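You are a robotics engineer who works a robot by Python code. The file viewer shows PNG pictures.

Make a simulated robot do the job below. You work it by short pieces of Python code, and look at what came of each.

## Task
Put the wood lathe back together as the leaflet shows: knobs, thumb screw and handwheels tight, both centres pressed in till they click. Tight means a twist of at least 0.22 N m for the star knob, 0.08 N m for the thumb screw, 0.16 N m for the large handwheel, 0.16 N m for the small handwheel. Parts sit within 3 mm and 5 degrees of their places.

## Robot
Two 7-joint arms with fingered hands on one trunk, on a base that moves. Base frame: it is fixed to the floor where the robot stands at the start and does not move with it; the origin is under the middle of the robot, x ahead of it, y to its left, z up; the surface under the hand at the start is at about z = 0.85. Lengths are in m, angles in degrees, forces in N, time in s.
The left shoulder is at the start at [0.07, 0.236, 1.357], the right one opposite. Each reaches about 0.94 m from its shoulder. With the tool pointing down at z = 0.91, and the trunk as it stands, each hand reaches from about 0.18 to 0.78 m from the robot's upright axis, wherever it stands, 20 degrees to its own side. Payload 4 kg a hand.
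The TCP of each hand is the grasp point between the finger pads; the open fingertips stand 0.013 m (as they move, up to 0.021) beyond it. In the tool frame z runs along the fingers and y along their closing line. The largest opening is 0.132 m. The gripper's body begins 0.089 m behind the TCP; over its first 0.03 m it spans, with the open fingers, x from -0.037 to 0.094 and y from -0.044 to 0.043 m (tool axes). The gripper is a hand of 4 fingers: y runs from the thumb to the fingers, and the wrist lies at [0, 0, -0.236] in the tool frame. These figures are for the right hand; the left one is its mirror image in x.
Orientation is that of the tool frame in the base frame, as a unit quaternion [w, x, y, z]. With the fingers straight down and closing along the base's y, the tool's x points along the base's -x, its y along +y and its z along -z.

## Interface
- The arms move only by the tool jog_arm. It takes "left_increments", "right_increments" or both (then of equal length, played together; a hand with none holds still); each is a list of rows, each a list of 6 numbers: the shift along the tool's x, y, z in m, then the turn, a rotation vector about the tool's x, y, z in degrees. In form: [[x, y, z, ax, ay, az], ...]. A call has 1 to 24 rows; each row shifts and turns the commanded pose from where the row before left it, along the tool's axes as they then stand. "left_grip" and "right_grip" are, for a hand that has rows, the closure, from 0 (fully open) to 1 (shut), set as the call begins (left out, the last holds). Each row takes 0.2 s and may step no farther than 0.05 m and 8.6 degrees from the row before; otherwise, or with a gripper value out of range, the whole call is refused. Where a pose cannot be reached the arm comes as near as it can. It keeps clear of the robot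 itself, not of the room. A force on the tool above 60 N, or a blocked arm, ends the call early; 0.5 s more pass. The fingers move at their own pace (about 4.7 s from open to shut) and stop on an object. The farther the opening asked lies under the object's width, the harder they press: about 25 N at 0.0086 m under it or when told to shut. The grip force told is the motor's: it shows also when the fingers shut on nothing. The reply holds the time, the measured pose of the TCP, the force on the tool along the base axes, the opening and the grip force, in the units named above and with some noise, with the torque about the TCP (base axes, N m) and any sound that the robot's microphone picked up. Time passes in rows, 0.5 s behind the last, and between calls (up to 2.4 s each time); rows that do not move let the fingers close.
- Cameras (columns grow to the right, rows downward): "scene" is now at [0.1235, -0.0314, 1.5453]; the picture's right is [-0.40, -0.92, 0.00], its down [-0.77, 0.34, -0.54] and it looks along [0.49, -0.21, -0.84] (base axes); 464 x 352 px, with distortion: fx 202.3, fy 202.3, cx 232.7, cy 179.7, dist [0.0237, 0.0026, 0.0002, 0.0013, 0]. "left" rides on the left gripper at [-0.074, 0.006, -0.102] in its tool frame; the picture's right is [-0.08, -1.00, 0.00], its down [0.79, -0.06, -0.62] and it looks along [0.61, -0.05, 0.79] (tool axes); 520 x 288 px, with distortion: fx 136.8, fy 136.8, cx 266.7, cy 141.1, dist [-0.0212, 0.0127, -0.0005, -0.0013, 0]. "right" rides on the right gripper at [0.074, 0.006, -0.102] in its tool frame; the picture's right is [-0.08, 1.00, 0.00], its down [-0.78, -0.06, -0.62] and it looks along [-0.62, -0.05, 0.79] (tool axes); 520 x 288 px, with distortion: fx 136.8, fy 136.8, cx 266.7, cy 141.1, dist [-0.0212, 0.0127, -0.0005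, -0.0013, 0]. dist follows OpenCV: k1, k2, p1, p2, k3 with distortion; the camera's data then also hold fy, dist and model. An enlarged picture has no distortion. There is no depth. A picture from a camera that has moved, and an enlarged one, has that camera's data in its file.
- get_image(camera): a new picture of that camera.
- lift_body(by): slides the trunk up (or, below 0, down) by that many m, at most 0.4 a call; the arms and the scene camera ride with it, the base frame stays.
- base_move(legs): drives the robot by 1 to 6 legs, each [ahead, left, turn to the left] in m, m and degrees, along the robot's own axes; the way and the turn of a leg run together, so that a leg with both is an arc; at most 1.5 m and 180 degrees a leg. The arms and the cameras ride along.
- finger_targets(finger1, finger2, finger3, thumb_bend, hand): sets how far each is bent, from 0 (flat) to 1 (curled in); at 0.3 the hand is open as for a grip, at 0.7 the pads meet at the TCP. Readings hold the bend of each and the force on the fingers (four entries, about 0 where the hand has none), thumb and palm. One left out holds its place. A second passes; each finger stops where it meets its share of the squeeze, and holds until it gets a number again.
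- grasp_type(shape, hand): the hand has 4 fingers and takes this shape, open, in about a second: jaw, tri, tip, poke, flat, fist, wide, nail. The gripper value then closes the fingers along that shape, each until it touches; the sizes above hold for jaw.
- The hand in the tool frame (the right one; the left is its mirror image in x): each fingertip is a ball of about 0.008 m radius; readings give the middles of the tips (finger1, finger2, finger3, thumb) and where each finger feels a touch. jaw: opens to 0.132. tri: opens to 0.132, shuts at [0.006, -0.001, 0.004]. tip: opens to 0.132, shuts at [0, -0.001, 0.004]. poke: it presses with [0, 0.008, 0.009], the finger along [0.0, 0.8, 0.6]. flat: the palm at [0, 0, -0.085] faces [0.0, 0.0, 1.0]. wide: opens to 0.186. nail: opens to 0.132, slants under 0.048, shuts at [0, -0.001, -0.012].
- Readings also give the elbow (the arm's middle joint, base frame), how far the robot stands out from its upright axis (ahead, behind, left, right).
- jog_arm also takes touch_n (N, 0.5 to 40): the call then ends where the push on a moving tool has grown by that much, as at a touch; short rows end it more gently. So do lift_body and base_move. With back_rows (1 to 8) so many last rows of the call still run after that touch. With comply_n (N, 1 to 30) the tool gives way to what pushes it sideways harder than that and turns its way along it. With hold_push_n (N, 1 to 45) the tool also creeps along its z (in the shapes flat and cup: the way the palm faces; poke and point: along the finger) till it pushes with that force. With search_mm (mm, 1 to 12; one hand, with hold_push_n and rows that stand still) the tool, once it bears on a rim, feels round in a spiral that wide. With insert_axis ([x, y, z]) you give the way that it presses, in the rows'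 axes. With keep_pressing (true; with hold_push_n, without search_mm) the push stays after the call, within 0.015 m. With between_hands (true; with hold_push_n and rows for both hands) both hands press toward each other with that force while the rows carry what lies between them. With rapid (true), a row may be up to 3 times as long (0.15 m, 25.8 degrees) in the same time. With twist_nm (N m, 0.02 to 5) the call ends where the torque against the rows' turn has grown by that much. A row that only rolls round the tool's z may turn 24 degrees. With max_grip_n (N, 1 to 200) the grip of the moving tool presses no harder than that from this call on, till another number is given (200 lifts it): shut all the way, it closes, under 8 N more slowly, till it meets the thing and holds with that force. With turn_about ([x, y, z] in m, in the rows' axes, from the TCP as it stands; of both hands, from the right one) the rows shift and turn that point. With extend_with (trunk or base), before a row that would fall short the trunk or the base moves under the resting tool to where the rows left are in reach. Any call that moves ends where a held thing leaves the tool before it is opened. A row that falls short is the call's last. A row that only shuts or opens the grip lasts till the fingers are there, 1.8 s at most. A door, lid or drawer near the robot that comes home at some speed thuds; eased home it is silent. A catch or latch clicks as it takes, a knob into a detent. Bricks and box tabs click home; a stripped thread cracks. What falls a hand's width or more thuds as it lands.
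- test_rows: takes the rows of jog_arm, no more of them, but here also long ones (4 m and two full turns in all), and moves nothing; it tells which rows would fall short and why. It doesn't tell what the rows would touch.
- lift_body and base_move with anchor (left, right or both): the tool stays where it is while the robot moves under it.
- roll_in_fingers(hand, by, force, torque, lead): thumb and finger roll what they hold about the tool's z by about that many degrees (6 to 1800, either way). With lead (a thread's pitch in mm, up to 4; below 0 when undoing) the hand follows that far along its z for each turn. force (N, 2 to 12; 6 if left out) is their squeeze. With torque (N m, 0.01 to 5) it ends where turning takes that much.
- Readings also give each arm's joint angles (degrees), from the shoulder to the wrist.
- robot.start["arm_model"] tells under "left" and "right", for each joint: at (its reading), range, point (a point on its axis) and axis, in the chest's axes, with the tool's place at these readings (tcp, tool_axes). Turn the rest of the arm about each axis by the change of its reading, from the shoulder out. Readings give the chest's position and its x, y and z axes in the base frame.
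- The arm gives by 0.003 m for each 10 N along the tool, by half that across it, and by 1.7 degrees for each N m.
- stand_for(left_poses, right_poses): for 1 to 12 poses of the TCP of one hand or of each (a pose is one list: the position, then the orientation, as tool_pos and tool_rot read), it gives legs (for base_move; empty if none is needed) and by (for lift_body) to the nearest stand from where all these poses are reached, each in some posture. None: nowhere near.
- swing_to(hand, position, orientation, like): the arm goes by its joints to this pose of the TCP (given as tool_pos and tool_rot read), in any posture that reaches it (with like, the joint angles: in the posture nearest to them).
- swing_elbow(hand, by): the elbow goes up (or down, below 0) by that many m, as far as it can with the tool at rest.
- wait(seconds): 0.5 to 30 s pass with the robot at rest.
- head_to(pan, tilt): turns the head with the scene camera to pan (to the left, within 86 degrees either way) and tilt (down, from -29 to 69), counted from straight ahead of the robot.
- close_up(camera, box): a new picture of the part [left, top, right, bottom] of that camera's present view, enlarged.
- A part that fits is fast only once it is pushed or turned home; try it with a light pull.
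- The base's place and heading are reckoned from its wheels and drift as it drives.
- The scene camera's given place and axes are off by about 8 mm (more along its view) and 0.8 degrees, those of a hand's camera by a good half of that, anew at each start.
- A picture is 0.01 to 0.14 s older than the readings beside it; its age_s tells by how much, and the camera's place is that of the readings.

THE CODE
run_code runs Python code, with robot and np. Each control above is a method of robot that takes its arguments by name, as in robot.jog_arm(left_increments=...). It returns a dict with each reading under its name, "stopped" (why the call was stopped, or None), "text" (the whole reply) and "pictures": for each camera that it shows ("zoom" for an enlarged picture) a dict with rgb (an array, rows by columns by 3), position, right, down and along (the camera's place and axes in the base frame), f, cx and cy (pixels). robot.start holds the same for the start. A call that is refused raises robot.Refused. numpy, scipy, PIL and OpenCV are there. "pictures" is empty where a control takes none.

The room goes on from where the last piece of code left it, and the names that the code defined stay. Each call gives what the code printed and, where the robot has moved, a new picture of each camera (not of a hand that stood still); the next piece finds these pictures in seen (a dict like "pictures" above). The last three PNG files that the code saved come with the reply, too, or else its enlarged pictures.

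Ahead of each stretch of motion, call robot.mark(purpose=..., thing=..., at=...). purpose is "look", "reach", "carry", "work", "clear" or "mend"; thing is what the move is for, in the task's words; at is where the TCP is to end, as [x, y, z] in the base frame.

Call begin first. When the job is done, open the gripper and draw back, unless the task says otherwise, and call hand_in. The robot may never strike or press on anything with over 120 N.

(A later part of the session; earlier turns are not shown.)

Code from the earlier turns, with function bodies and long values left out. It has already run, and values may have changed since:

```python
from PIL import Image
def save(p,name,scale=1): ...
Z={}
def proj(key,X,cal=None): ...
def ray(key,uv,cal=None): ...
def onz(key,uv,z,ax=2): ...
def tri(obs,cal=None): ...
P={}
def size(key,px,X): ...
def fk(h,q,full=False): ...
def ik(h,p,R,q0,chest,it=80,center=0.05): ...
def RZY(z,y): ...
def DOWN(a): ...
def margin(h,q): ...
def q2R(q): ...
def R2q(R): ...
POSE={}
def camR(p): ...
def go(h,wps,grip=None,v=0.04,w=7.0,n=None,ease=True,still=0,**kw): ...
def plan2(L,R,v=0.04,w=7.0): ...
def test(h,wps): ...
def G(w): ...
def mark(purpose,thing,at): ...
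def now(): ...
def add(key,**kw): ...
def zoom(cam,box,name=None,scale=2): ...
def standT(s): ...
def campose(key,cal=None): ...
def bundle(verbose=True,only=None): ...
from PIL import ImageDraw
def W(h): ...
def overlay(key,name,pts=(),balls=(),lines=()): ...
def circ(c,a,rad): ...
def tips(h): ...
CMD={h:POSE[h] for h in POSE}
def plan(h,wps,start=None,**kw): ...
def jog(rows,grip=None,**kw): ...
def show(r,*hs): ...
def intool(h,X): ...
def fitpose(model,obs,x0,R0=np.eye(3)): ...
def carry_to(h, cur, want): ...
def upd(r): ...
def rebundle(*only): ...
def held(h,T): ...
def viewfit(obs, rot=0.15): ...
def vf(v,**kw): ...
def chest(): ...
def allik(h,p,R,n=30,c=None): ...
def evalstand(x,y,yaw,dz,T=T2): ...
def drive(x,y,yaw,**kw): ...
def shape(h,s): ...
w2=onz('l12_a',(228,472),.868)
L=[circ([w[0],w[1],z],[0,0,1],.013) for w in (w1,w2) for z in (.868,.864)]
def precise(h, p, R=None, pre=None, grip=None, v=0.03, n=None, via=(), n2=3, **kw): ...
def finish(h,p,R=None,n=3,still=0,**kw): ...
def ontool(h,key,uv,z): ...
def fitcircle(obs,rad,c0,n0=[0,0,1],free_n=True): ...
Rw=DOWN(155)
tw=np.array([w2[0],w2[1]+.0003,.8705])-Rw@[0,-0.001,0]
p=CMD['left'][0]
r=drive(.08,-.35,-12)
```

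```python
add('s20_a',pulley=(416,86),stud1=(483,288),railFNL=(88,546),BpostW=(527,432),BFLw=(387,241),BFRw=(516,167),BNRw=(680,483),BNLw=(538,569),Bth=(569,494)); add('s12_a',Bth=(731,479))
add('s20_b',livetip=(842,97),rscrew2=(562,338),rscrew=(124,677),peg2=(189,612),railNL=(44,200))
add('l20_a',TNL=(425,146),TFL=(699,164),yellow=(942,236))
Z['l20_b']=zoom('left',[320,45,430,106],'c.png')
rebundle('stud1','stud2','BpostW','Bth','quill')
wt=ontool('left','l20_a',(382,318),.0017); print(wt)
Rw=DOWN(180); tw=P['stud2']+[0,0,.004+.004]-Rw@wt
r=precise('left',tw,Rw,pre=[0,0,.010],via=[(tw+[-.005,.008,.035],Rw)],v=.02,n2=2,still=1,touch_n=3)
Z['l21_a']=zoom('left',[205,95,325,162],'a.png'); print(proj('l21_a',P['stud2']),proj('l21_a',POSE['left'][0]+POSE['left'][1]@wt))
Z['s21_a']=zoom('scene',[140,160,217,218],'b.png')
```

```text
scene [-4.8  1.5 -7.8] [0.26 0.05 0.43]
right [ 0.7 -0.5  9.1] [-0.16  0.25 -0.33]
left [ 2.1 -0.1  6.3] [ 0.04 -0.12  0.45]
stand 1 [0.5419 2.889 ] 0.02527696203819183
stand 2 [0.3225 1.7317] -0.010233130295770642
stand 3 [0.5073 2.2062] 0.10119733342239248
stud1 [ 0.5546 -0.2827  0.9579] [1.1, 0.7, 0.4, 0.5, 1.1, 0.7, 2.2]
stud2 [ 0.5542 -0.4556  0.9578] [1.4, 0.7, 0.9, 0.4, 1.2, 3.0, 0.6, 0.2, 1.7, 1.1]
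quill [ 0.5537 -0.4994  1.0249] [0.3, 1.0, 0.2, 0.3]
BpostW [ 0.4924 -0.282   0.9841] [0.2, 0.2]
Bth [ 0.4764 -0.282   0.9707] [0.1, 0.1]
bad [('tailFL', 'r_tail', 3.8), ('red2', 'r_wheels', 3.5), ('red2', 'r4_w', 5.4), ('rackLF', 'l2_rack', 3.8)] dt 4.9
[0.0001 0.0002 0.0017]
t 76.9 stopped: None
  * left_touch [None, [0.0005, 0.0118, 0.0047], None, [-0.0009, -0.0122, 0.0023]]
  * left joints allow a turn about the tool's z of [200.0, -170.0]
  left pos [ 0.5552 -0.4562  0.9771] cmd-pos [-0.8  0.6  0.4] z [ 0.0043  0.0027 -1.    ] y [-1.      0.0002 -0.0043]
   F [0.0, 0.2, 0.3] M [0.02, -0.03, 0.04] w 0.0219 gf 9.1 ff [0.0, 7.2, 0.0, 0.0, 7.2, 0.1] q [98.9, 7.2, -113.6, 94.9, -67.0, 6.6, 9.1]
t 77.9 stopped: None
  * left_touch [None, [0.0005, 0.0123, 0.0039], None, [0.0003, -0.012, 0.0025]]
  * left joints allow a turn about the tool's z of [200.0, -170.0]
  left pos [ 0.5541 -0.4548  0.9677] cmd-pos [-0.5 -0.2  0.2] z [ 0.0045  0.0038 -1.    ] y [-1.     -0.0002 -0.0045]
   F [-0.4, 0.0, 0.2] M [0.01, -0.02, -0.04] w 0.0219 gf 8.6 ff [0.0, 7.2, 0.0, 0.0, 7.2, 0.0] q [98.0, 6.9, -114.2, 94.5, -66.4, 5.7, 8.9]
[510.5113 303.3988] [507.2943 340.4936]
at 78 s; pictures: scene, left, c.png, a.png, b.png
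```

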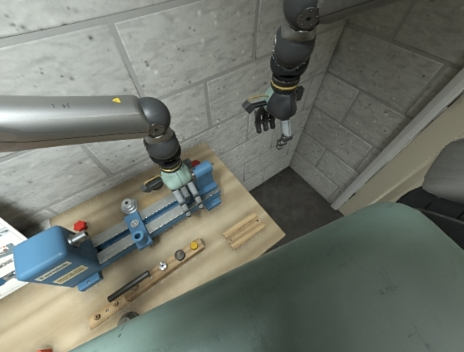

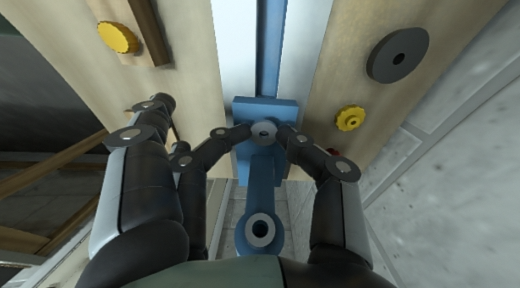

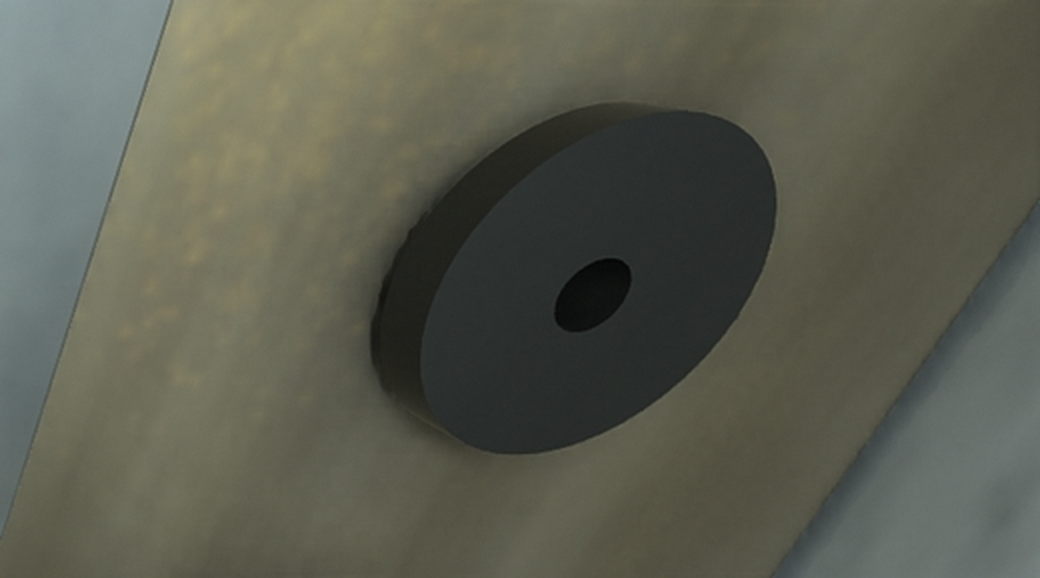

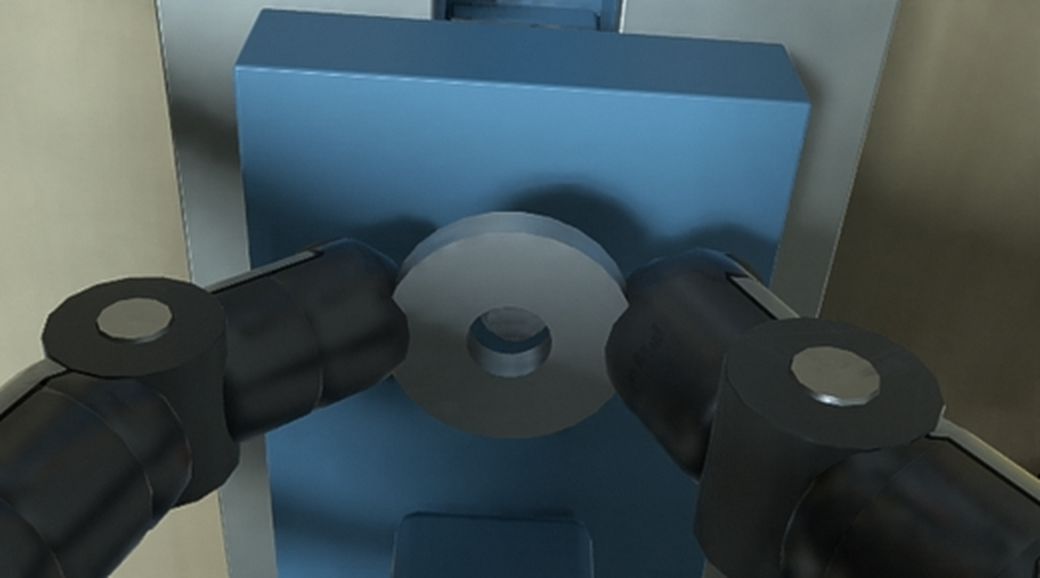

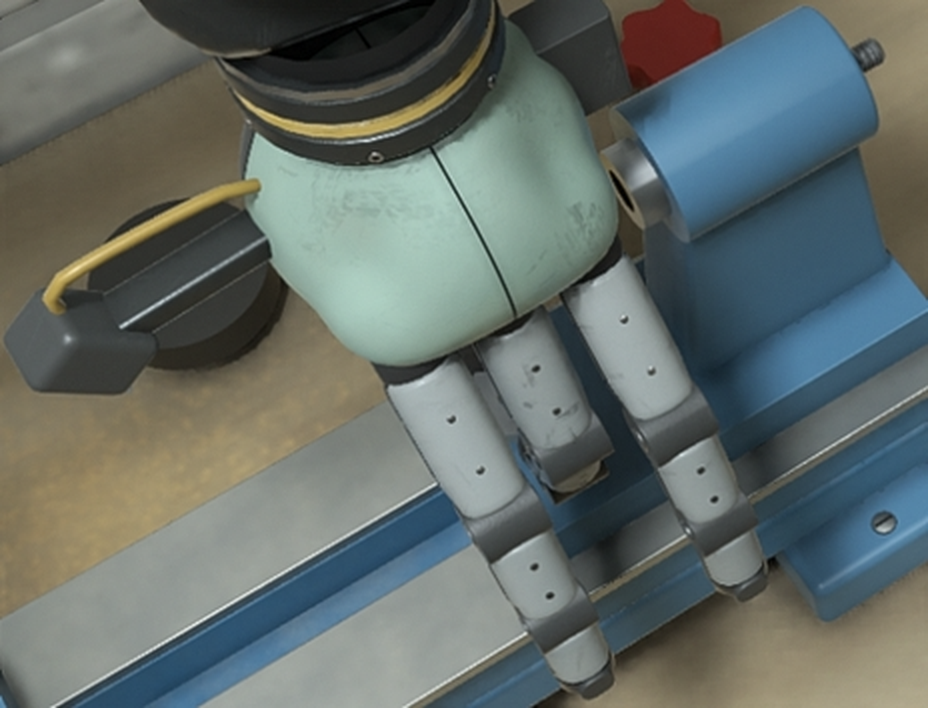

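```python
add('l21_a',TNL=(236,66),TFL=(811,103)); add('l20_b',black=(593,295)); add('s21_a',footR=(884,522))
Z['l21_b']=zoom('left',[325,20,445,140],'b.png')
c=CMD['left'][0]+[0.0005,-0.001,0]
r=go('left',[(c+[0,0,-0.002],None),(c+[0,0,-0.0105],None)],v=.002,ease=False,touch_n=2.5)
Z['l22_a']=zoom('left',[205,95,325,162],'a.png')
Z['l22_b']=zoom('left',[215,215,310,268],'c.png')
```

```text
t 80.0 stopped: stopped in row 6 (left hand): the force on the tool changed by as much as was asked; the commanded pose now lies on the row's line, as far along as the tool got
  * left_touch [None, [0.0005, 0.0126, 0.0047], None, [0.0, -0.0108, 0.0033]]
  * left joints allow a turn about the tool's z of [200.0, -170.0]
  * stopped in row 6 (left hand) the force on the tool changed by as much as was asked; the commanded pose now lies on the row's line, as far along as the tool got
  left pos [ 0.554  -0.4559  0.9571] cmd-pos [0. 0. 0.] z [ 0.0031  0.0015 -1.    ] y [-1.      0.0028 -0.0031]
   F [-0.5, -0.1, -0.5] M [0.0, 0.0, 0.03] w 0.0221 gf 8.8 ff [0.0, 7.8, 0.0, 0.0, 8.4, 0.0] q [96.9, 6.4, -114.7, 93.4, -65.8, 5.0, 8.4]
at 80 s; pictures: scene, left, b.png, a.png, c.png
```

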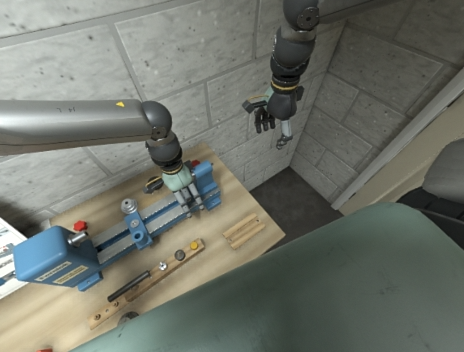

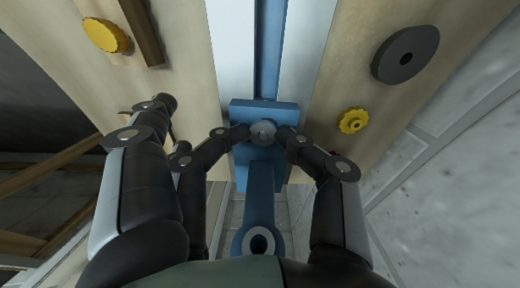

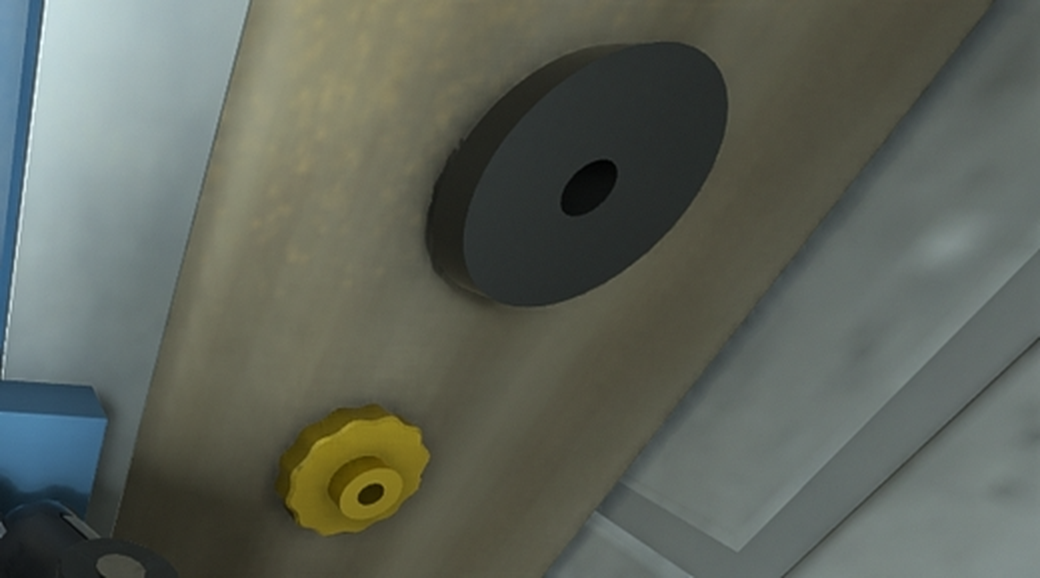

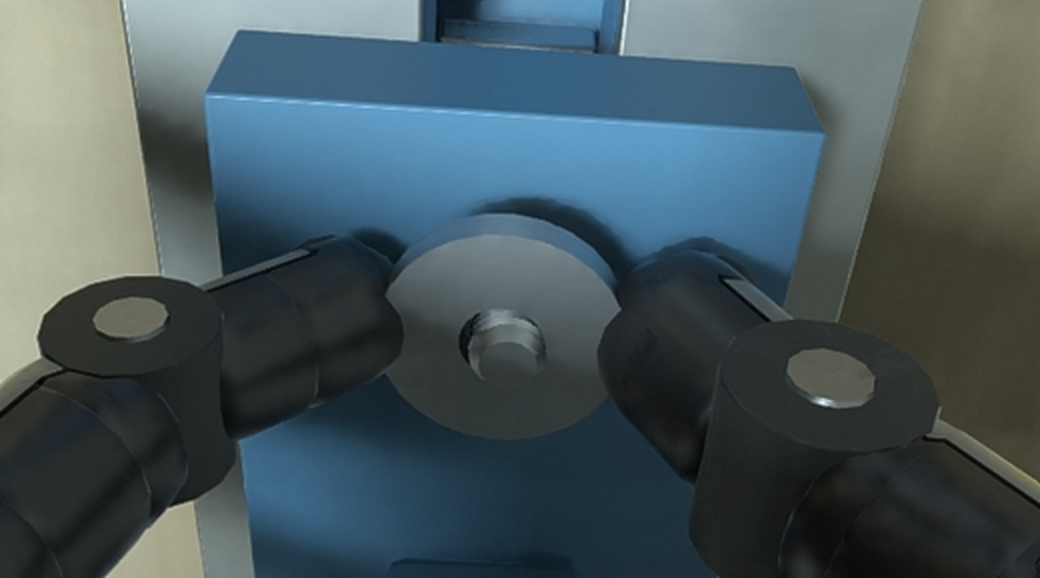

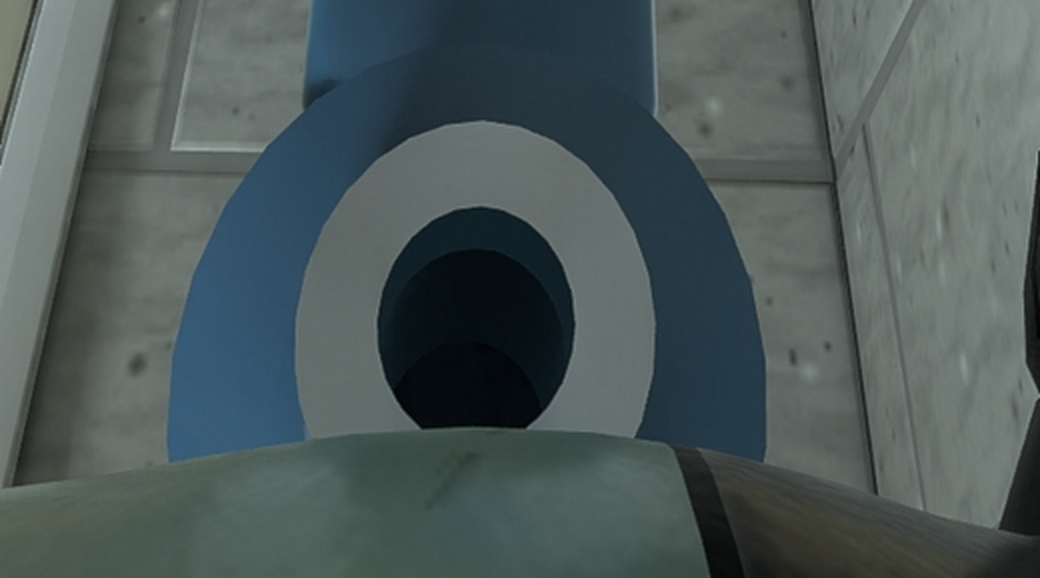

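```python
mark('clear','washer',CMD['left'][0]+[0,0,.05])
r=jog({'left':np.array([[0,0,-0.001,0,0,0]]+[[0]*6]*2)},{'left':G(.05)})
Z['l23_a']=zoom('left',[205,95,325,162],'a.png')
add('l21_b',black=(589,187),yellow=(371,494)); add('l22_a',TNL=(206,95),TFL=(826,132),stud2=(508,366)); add('l17_a',stud1=(506,414))
k1=tri(dict(l16_b=(577,366),r_head=(626,413))); print(k1)
lob=np.array([onz('l16_b',uv,k1[2]) for uv in [(520,316),(645,283),(702,333),(637,415),(515,447),(449,403)]]); c=lob.mean(0); print(c,np.linalg.norm(lob-c,axis=1),np.degrees(np.arctan2(*(lob-c)[:,1::-1].T))%360)
Z['s23_a']=zoom('scene',[50,200,127,258],'b.png')
print('wall',onz('l21_b',(990,5),.85),onz('l21_b',(550,575),.85),'leaflet',onz('l16_b',(1015,220),.85),onz('l16_b',(810,572),.85),'head',onz('l16_b',(900,135),.8945))
overlay('l16_b','c.png',lines=[circ([c[0],c[1],z],[0,0,1],rr) for z,rr in [(k1[2],.018),(k1[2]-.014,.018),(.85,.010)]])
```

```text
t 82.0 stopped: None
  * left_mean force [0.7, 0.38, 0.09]
  * left joints allow a turn about the tool's z of [200.0, -170.0]
  left pos [ 0.5546 -0.4567  0.9583] cmd-pos [-0.6  0.8 -0.2] z [ 0.0026  0.0034 -1.    ] y [-1.      0.0015 -0.0026]
   F [-0.7, 0.0, -0.7] M [-0.01, 0.02, 0.0] w 0.0503 gf 0.0 ff [0.0, 0.1, 0.0, 0.0, 0.1, 0.0] q [96.9, 6.5, -114.7, 93.5, -65.9, 5.0, 8.4]
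[ 0.6979 -0.117   0.8811]
[ 0.6982 -0.1167  0.8811] [0.0181 0.0181 0.0177 0.0184 0.0184 0.0187] [220.1637 162.997  104.0813  43.0439 343.7774 283.3962]
wall [ 0.8099 -0.3533  0.85  ] [ 0.8125 -0.532   0.85  ] leaflet [ 0.712  -0.0247  0.85  ] [ 0.81   -0.0247  0.85  ] head [ 0.6452 -0.0985  0.8945]
at 82 s; pictures: scene, left, a.png, b.png, c.png
```

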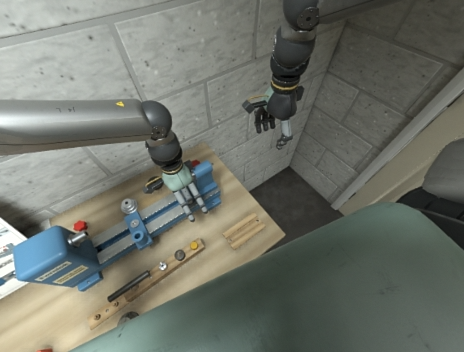

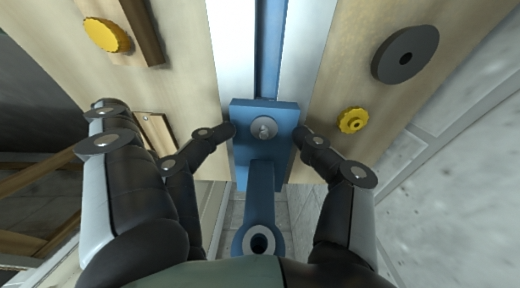

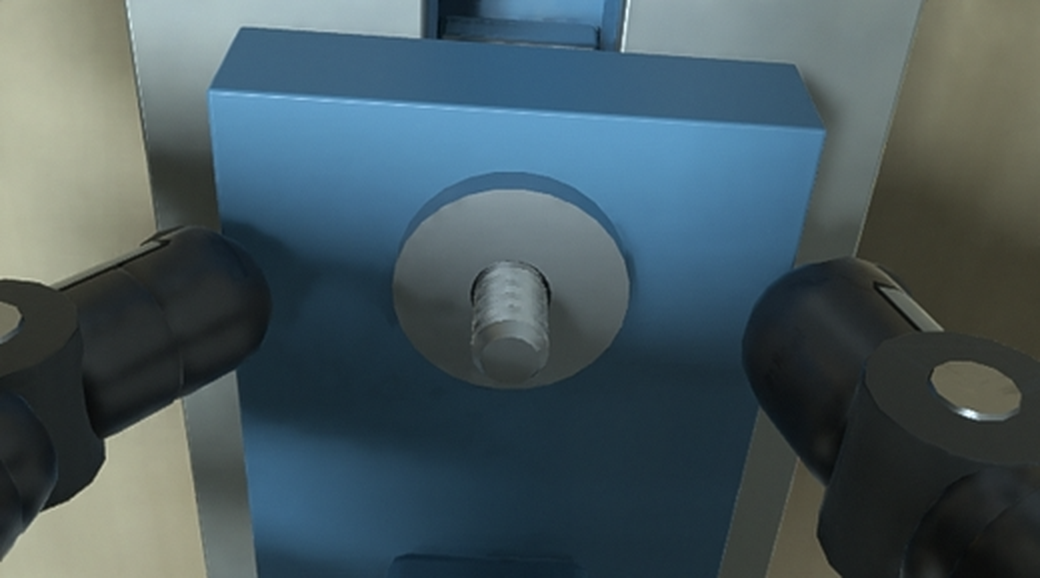

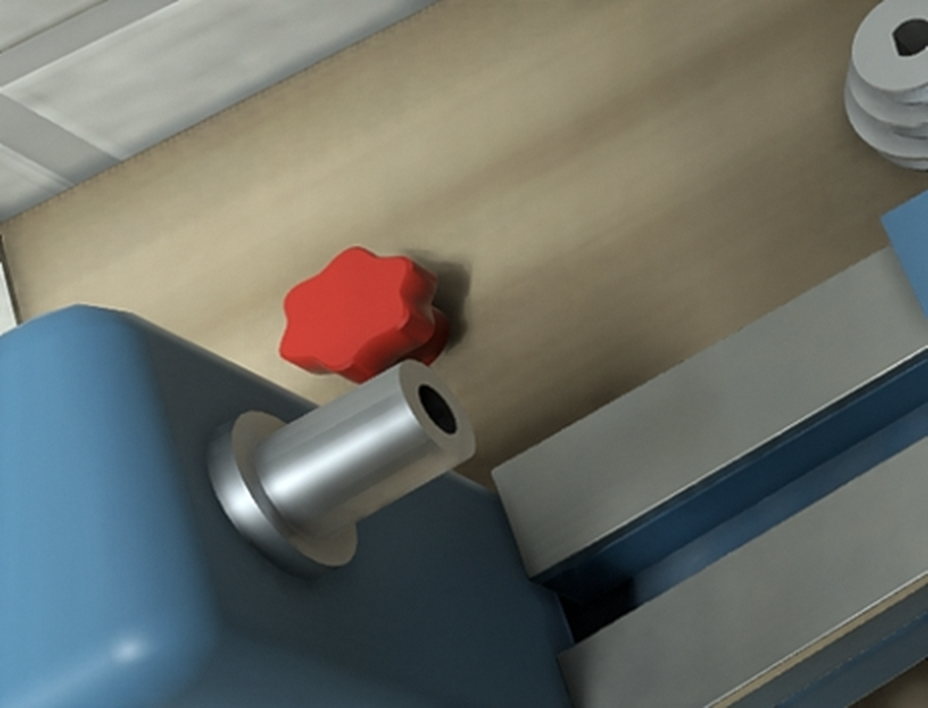

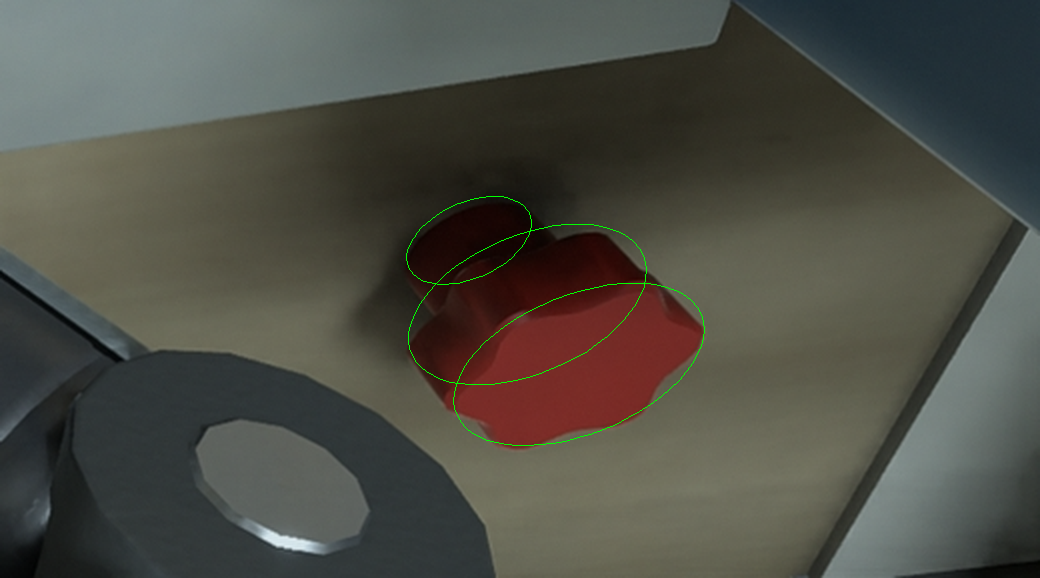

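```python
add('s23_a',nose=(437,409),railFNL=(533,577),red1=(346,307)); add('l16_b',red1=(577,366)); add('r_head',red1=(626,413)); add('l23_a',stud2=(510,357),TNL=(209,92),TFL=(827,130))
k1=np.array([.698,-.117,.881]); print(onz('s23_a',(346,307),.881))
Rw=DOWN(310); tw=np.array([k1[0],k1[1],.878])-Rw@[0,-0.0005,0]
mark('reach','star knob',tw)
p=CMD['left'][0]
wps=[(p+[0,0.012,.04],None),([.62,-.33,1.025],DOWN(232)),([.68,-.18,.985],DOWN(298)),(tw+[-.004,-.005,.05],Rw)]
test('left',wps+[(tw,Rw)])
r=go('left',wps,grip=G(.052),v=.035,still=1)
Z['l24_a']=zoom('left',[195,65,335,143],'a.png')
```

```text
[ 0.699  -0.1172  0.881 ]
left every row is in reach
left fingertips at the last pose, as now bent (base frame): [[0.745, -0.212, 0.888], [0.718, -0.145, 0.871], [0.78, -0.183, 0.888], [0.674, -0.093, 0.873]]
t 88.6 stopped: None
  * left joints allow a turn about the tool's z of [270.0, -90.0]
  left pos [ 0.6955 -0.1236  0.9257] cmd-pos [-1.2  1.2  2.3] z [-0.0026 -0.002  -1.    ] y [ 0.642  -0.7667 -0.0001]
   F [0.2, -0.4, -0.6] M [-0.02, 0.0, 0.0] w 0.0515 gf 0.0 ff [0.1, 0.0, 0.1, 0.1, 0.1, 0.0] q [93.1, 47.6, -117.0, 85.9, -65.4, 3.9, 90.4]
at 89 s; pictures: scene, left, a.png
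```

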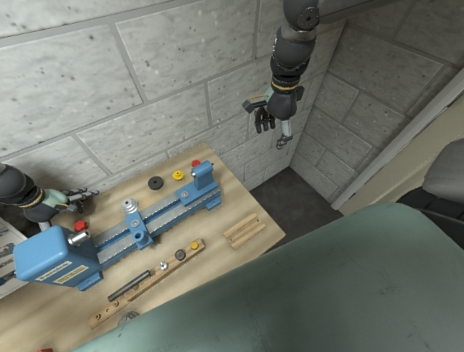

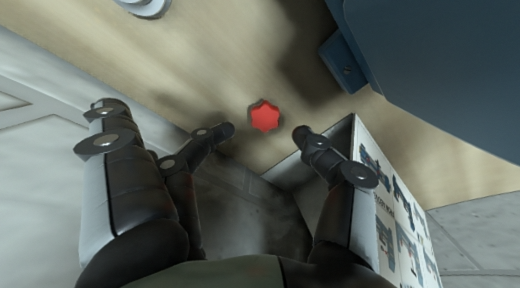

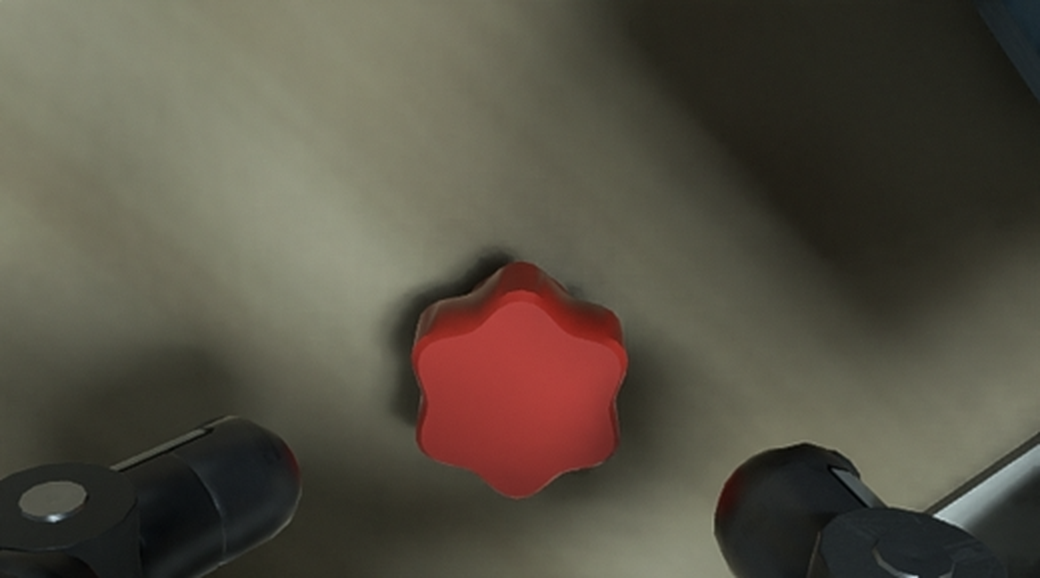

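```python
lob=np.array([onz('l24_a',uv,.8805) for uv in [(520,292),(624,349),(615,451),(519,497),(421,449),(416,345)]]); c=lob.mean(0); print(c,np.linalg.norm(lob-c,axis=1))
tw=np.array([c[0],c[1],.878])
r=go('left',[(tw+[0,0,.012],None)],grip=G(.046),v=.015)
r=finish('left',tw,n=3,still=1,touch_n=3)
print(intool('left',c))
Z['l25_a']=zoom('left',[205,95,325,162],'a.png')
```

```text
[ 0.701  -0.1171  0.8805] [0.0182 0.0185 0.0183 0.0185 0.0186 0.0185]
t 89.6 stopped: None
  * left joints allow a turn about the tool's z of [270.0, -90.0]
  left pos [ 0.6996 -0.1184  0.888 ] cmd-pos [1.5 1.3 2. ] z [-0.0044 -0.0028 -1.    ] y [ 0.6416 -0.767  -0.0007]
   F [0.7, 0.4, -0.4] M [0.03, 0.01, -0.01] w 0.0465 gf 0.0 ff [0.0, 0.1, 0.1, 0.0, 0.0, 0.1] q [88.6, 45.8, -117.4, 80.9, -61.7, 3.4, 87.9]
t 90.6 stopped: None
  * left joints allow a turn about the tool's z of [270.0, -90.0]
  left pos [ 0.702  -0.1171  0.8785] cmd-pos [0.5 1.2 1.5] z [-0.0037 -0.0009 -1.    ] y [ 0.6425 -0.7663 -0.0017]
   F [-0.1, -0.4, -0.6] M [0.02, 0.03, -0.01] w 0.0465 gf 0.2 ff [0.0, 0.1, 0.1, 0.0, 0.0, 0.0] q [87.4, 45.3, -117.5, 79.4, -60.7, 3.4, 87.2]
[-0.0008 -0.0006 -0.002 ]
at 91 s; pictures: scene, left, a.png
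```

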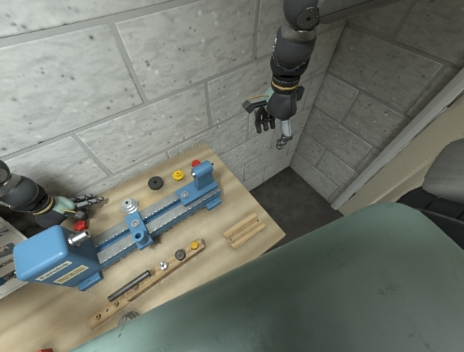

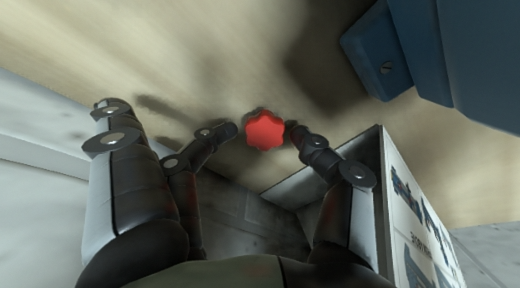

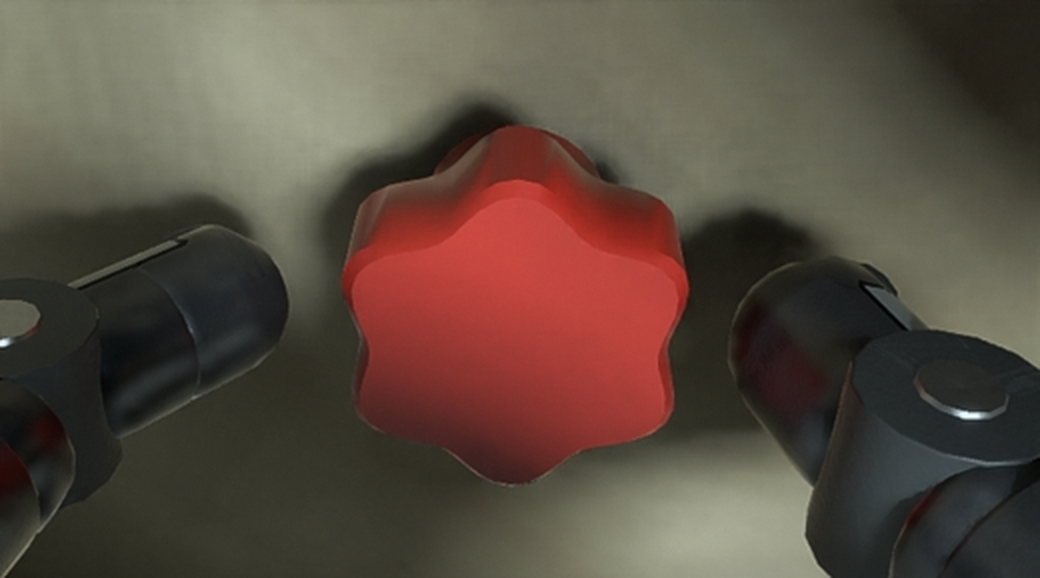

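```python
top24=[(520,302),(614,355),(609,449),(519,497),(428,447),(425,351)]
top25=[(520,196),(673,285),(660,425),(514,486),(372,421),(358,279)]
X=np.array([tri(dict(l24_a=a,l25_a=b)) for a,b in zip(top24,top25)]); print(X.mean(0),X[:,2])
for z in (.8805,.882,.8835):
    a=np.array([onz('l24_a',uv,z) for uv in top24]); b=np.array([onz('l25_a',uv,z) for uv in top25]); print(z,a.mean(0),b.mean(0),np.linalg.norm(a-a.mean(0),axis=1).mean(),np.linalg.norm(b-b.mean(0),axis=1).mean(),intool('left',b.mean(0)))
print(onz('l25_a',(520,126),.868))
```

```text
[ 0.7023 -0.1159  0.8778] [0.8693 0.8799 0.8813 0.8766 0.8799 0.8799]
0.8805 [ 0.7014 -0.1168  0.8805] [ 0.701  -0.117   0.8805] 0.017220705344349507 0.017479800957798674 [-0.0008 -0.0007 -0.002 ]
0.882 [ 0.7008 -0.1174  0.882 ] [ 0.7002 -0.1178  0.882 ] 0.017039496109550134 0.01720482216793982 [-0.0019 -0.0007 -0.0035]
0.8835 [ 0.7002 -0.1179  0.8835] [ 0.6994 -0.1185  0.8835] 0.016858286874750824 0.016929843378080994 [-0.0029 -0.0006 -0.005 ]
[ 0.6871 -0.1298  0.868 ]
at 91 s; pictures: none, as the robot has not moved
```

```python
r=jog({'left':np.zeros((2,6))},{'left':1.0},max_grip_n=11)
mark('carry','star knob',P['stud1']+[0,0,.028])
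Z['l26_a']=zoom('left',[205,95,325,162],'c.png')
Rw=DOWN(290); kb=np.array([-0.0003,-0.0003,0.0285]); tw=P['stud1']+[0,0,.014]-Rw@kb
p=CMD['left'][0]
r=go('left',[(p+[-.003,-.006,.04],None),([.675,-.19,.99],DOWN(305)),([.61,-.27,1.02],DOWN(295)),(tw+[0,0,.012],Rw),(tw,Rw)],v=.03,still=1)
Z['l27_a']=zoom('left',[195,60,335,160],'a.png')
Z['s27_a']=zoom('scene',[85,195,162,253],'b.png')
```

```text
t 92.2 stopped: None
  * left_mean force [0.17, 0.13, -0.07]
  * left_touch [None, [0.0011, 0.0169, 0.0044], None, [-0.0012, -0.0191, 0.0025]]
  * left joints allow a turn about the tool's z of [270.0, -90.0]
  left pos [ 0.702  -0.1172  0.8785] cmd-pos [0.6 1.3 1.5] z [-0.0033 -0.001  -1.    ] y [ 0.6423 -0.7665 -0.0014]
   F [-0.6, 0.6, -0.2] M [0.02, 0.02, 0.0] w 0.0323 gf 11.1 ff [0.0, 9.6, 0.0, 0.0, 9.7, 0.1] q [87.4, 45.3, -117.5, 79.4, -60.7, 3.4, 87.2]
t 95.4 stopped: None
  * left_touch [None, [0.001, 0.0167, 0.0053], None, [-0.0005, -0.0183, 0.0036]]
  * left joints allow a turn about the tool's z of [290.0, -60.0]
  left pos [ 0.5544 -0.2844  0.9997] cmd-pos [0.6 1.5 0.7] z [ 0.0017 -0.0039 -1.    ] y [ 0.3496 -0.9369  0.0042]
   F [0.3, -0.6, 0.0] M [0.02, -0.01, 0.0] w 0.0315 gf 11.3 ff [0.1, 9.8, 0.1, 0.0, 9.8, 0.0] q [104.3, 35.5, -116.6, 117.5, -68.4, 1.9, 112.0]
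at 95 s; pictures: scene, left, c.png, a.png, b.png
```

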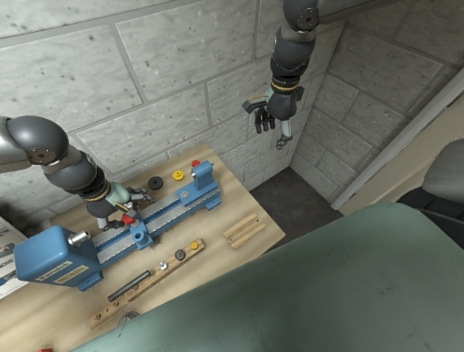

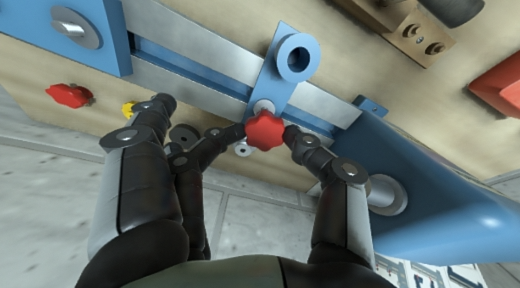

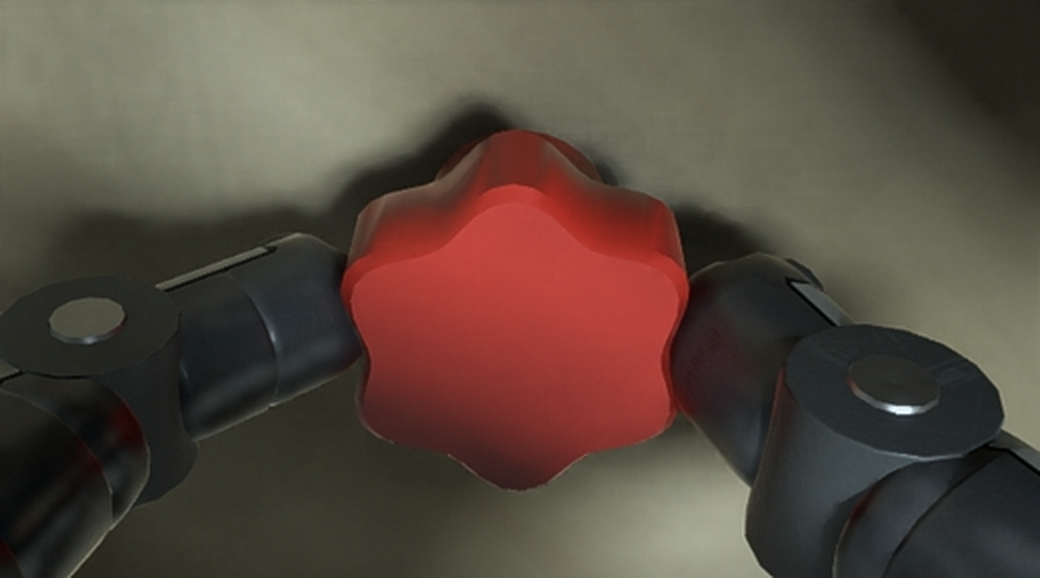

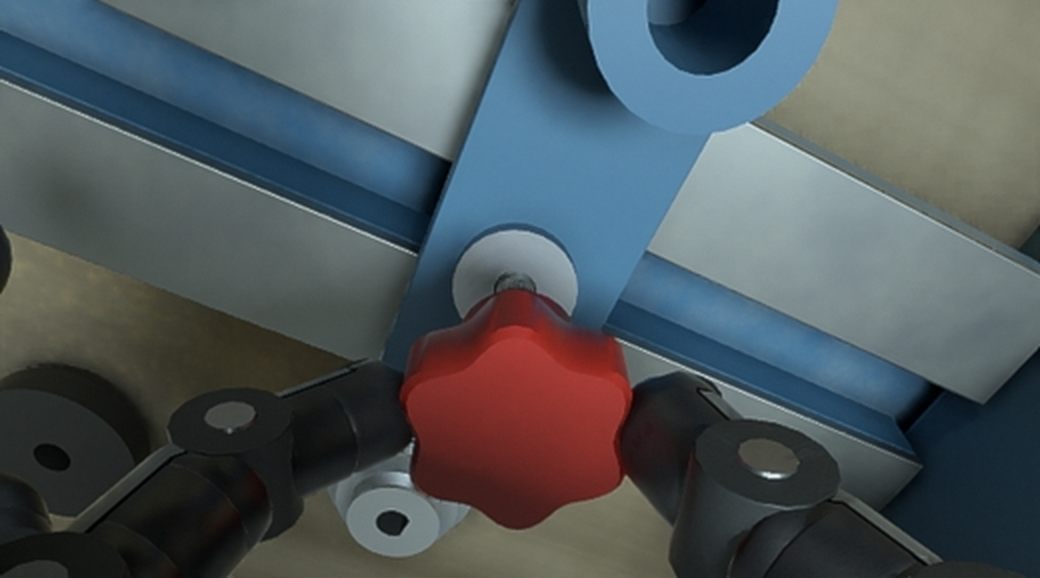

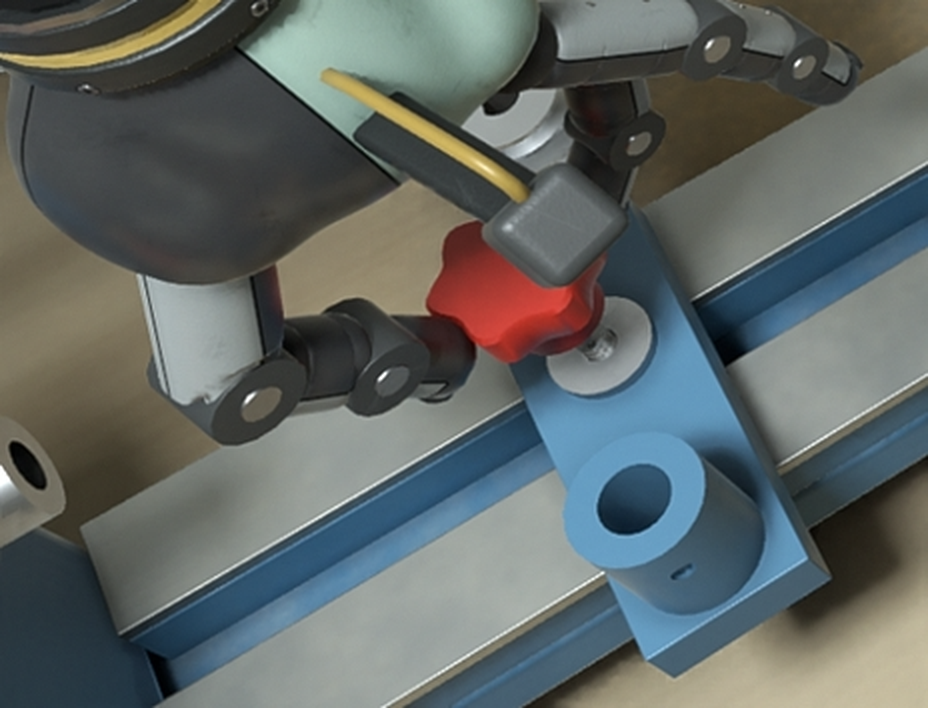

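```python
def crop(name,box,s=3):
    im=Image.open(name).crop(box); im.resize((im.width*s,im.height*s),Image.LANCZOS).save(name)
def ov(key,name,lines,box=None,s=3):
    p=Z[key]; im=Image.fromarray(np.asarray(p['rgb']).astype(np.uint8)); box=box or (0,0,im.width*2,im.height*2)
    im=im.resize((im.width*2*s,im.height*2*s),Image.LANCZOS); d=ImageDraw.Draw(im)
    for L in lines: d.line([tuple(x) for x in (proj(key,np.array(L))+.5)*s-.5],fill=(0,255,0))
    im.crop([b*s for b in box]).save(name)
add('l27_a',black=(52,457),pulley=(391,522))
for n in ('black','pulley','BpostW'): print(n,proj('l27_a',P[n]))
top27=[(520,340),(618,396),(611,487),(521,528),(425,486),(413,395)]
kt=np.mean([ontool('left','l27_a',uv,-.002) for uv in top27],0); print(kt)
p,R=POSE['left']; s1=P['stud1']
L=[circ([s1[0],s1[1],.9462],[0,0,1],rr) for rr in (.004,.013)]+[circ(P['BpostW'],[0,0,1],rr) for rr in (.0086,.0163)]+[circ(p+R@(kt+[0,0,z]),R[:,2],rr) for z,rr in [(0,.0173),(.013,.0185),(.0305,.010)]]
ov('l27_a','a.png',L,(360,0,860,560),2); ov('s27_a','b.png',L,(400,200,800,600),2)
```

```text
black [ 54.709  459.2543]
pulley [396.    525.039]
BpostW [732.7831   1.1433]
[-0.0003 -0.0008 -0.002 ]
at 95 s; pictures: a.png, b.png
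```

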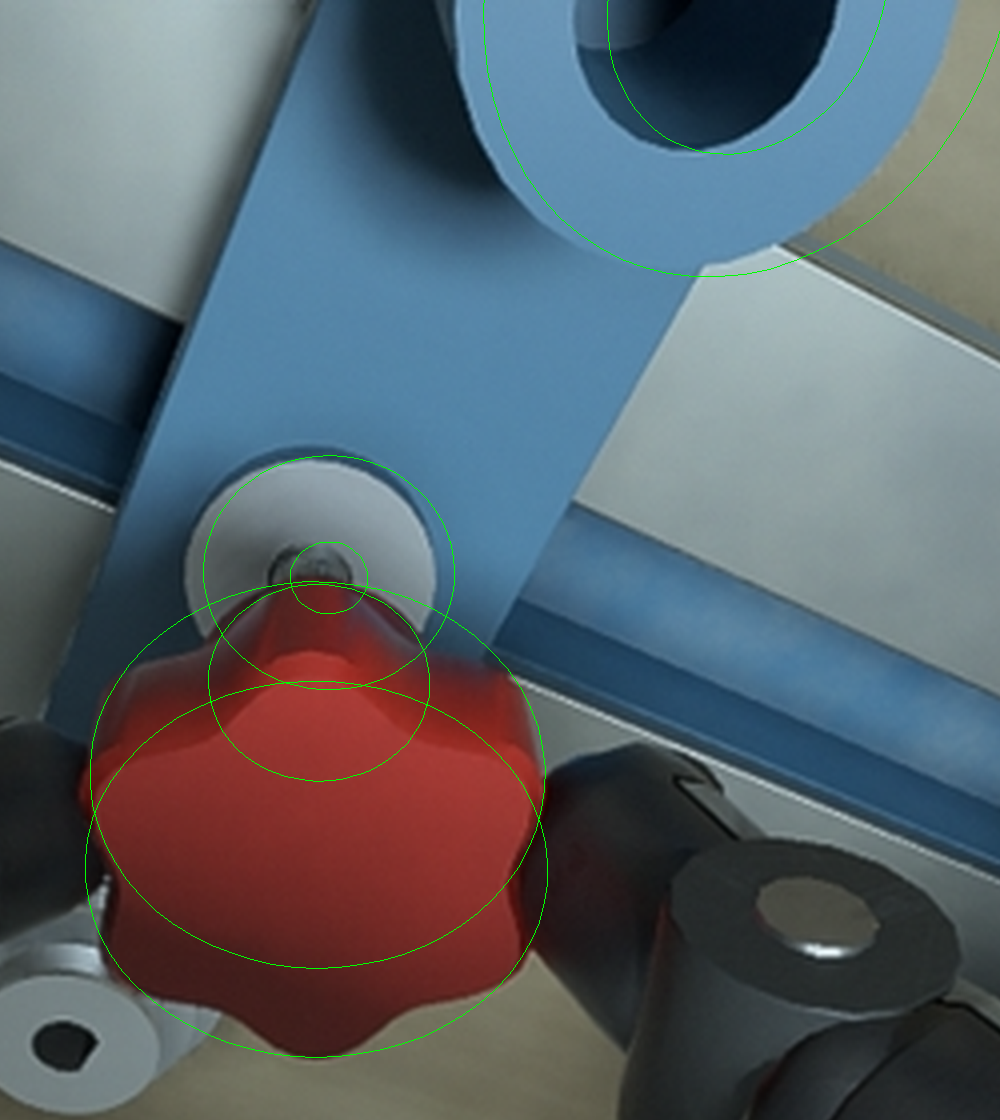

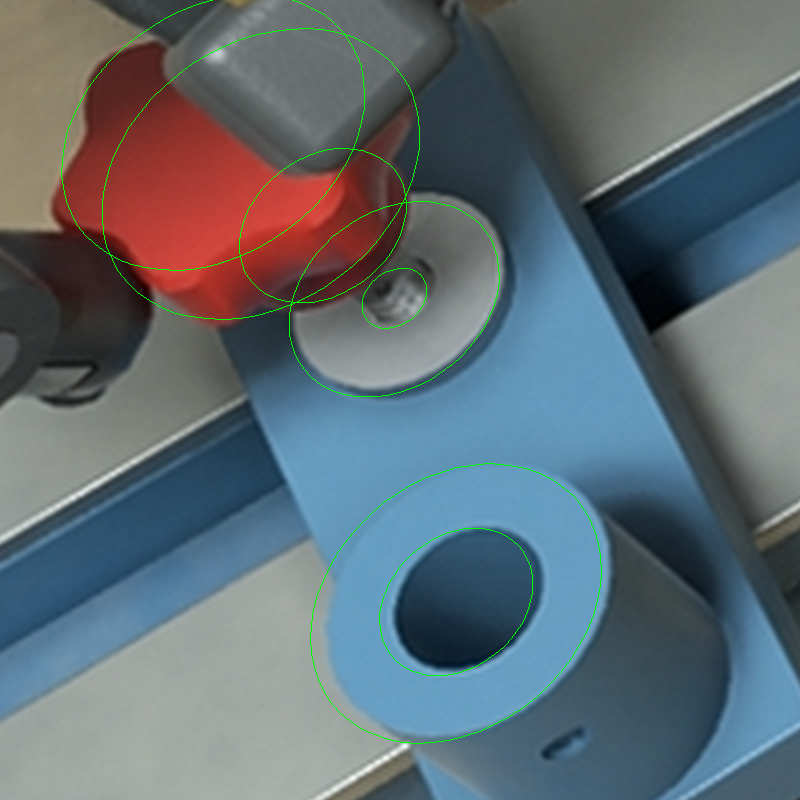

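```python
st=onz('l27_a',(516,290),.9462); kbw=p+R@(kt+[0,0.0002,.0305]); print(st,kbw)
d=st-kbw; d[2]=0; aim=POSE['left'][0]+d
r=finish('left',aim+[0,0,-.009],n=3)
e=aim-POSE['left'][0]; e[2]=0; print(e)
c=CMD['left'][0]+e*.7
r=go('left',[(c+[0,0,-.002],None),(c+[0,0,-.014],None)],v=.0015,ease=False,touch_n=2.5)
print('knob bottom',POSE['left'][0]+POSE['left'][1]@(kt+[0,0,.0305]))
Z['l28_a']=zoom('left',[195,60,335,160],'a.png')
Z['s28_a']=zoom('scene',[85,195,162,253],'b.png')
```

```text
[ 0.5555 -0.2842  0.9462] [ 0.5539 -0.2841  0.9712]
t 96.8 stopped: None
  * left_touch [None, [0.0006, 0.0178, 0.0047], None, [-0.0007, -0.0186, 0.0034]]
  * left joints allow a turn about the tool's z of [290.0, -60.0]
  left pos [ 0.5556 -0.2851  0.991 ] cmd-pos [1.  2.1 0.4] z [-0.0005 -0.0051 -1.    ] y [ 0.3482 -0.9374  0.0046]
   F [0.1, 0.2, -0.3] M [0.0, 0.01, 0.04] w 0.0315 gf 11.0 ff [0.0, 9.9, 0.1, 0.0, 9.8, 0.0] q [103.1, 35.2, -117.0, 116.7, -67.7, 0.9, 111.4]
[0.0005 0.0006 0.    ]
t 99.2 stopped: stopped in row 10 (left hand): the force on the tool changed by as much as was asked; the commanded pose now lies on the row's line, as far along as the tool got
  * left_touch [None, [0.0011, 0.0185, 0.0048], None, [-0.0002, -0.018, 0.0025]]
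  * left joints allow a turn about the tool's z of [290.0, -60.0]
  * stopped in row 10 (left hand) the force on the tool changed by as much as was asked; the commanded pose now lies on the row's line, as far along as the tool got
  left pos [ 0.5553 -0.2841  0.979 ] cmd-pos [0. 0. 0.] z [-0.0019 -0.0052 -1.    ] y [ 0.3413 -0.9399  0.0042]
   F [-2.1, -2.4, -1.0] M [-0.03, 0.01, -0.02] w 0.0314 gf 10.9 ff [0.0, 10.1, 0.0, 0.1, 8.6, 0.1] q [101.8, 35.2, -117.5, 115.9, -67.0, -0.2, 110.2]
knob bottom [ 0.5546 -0.2836  0.9505]
at 99 s; pictures: scene, left, a.png, b.png
```

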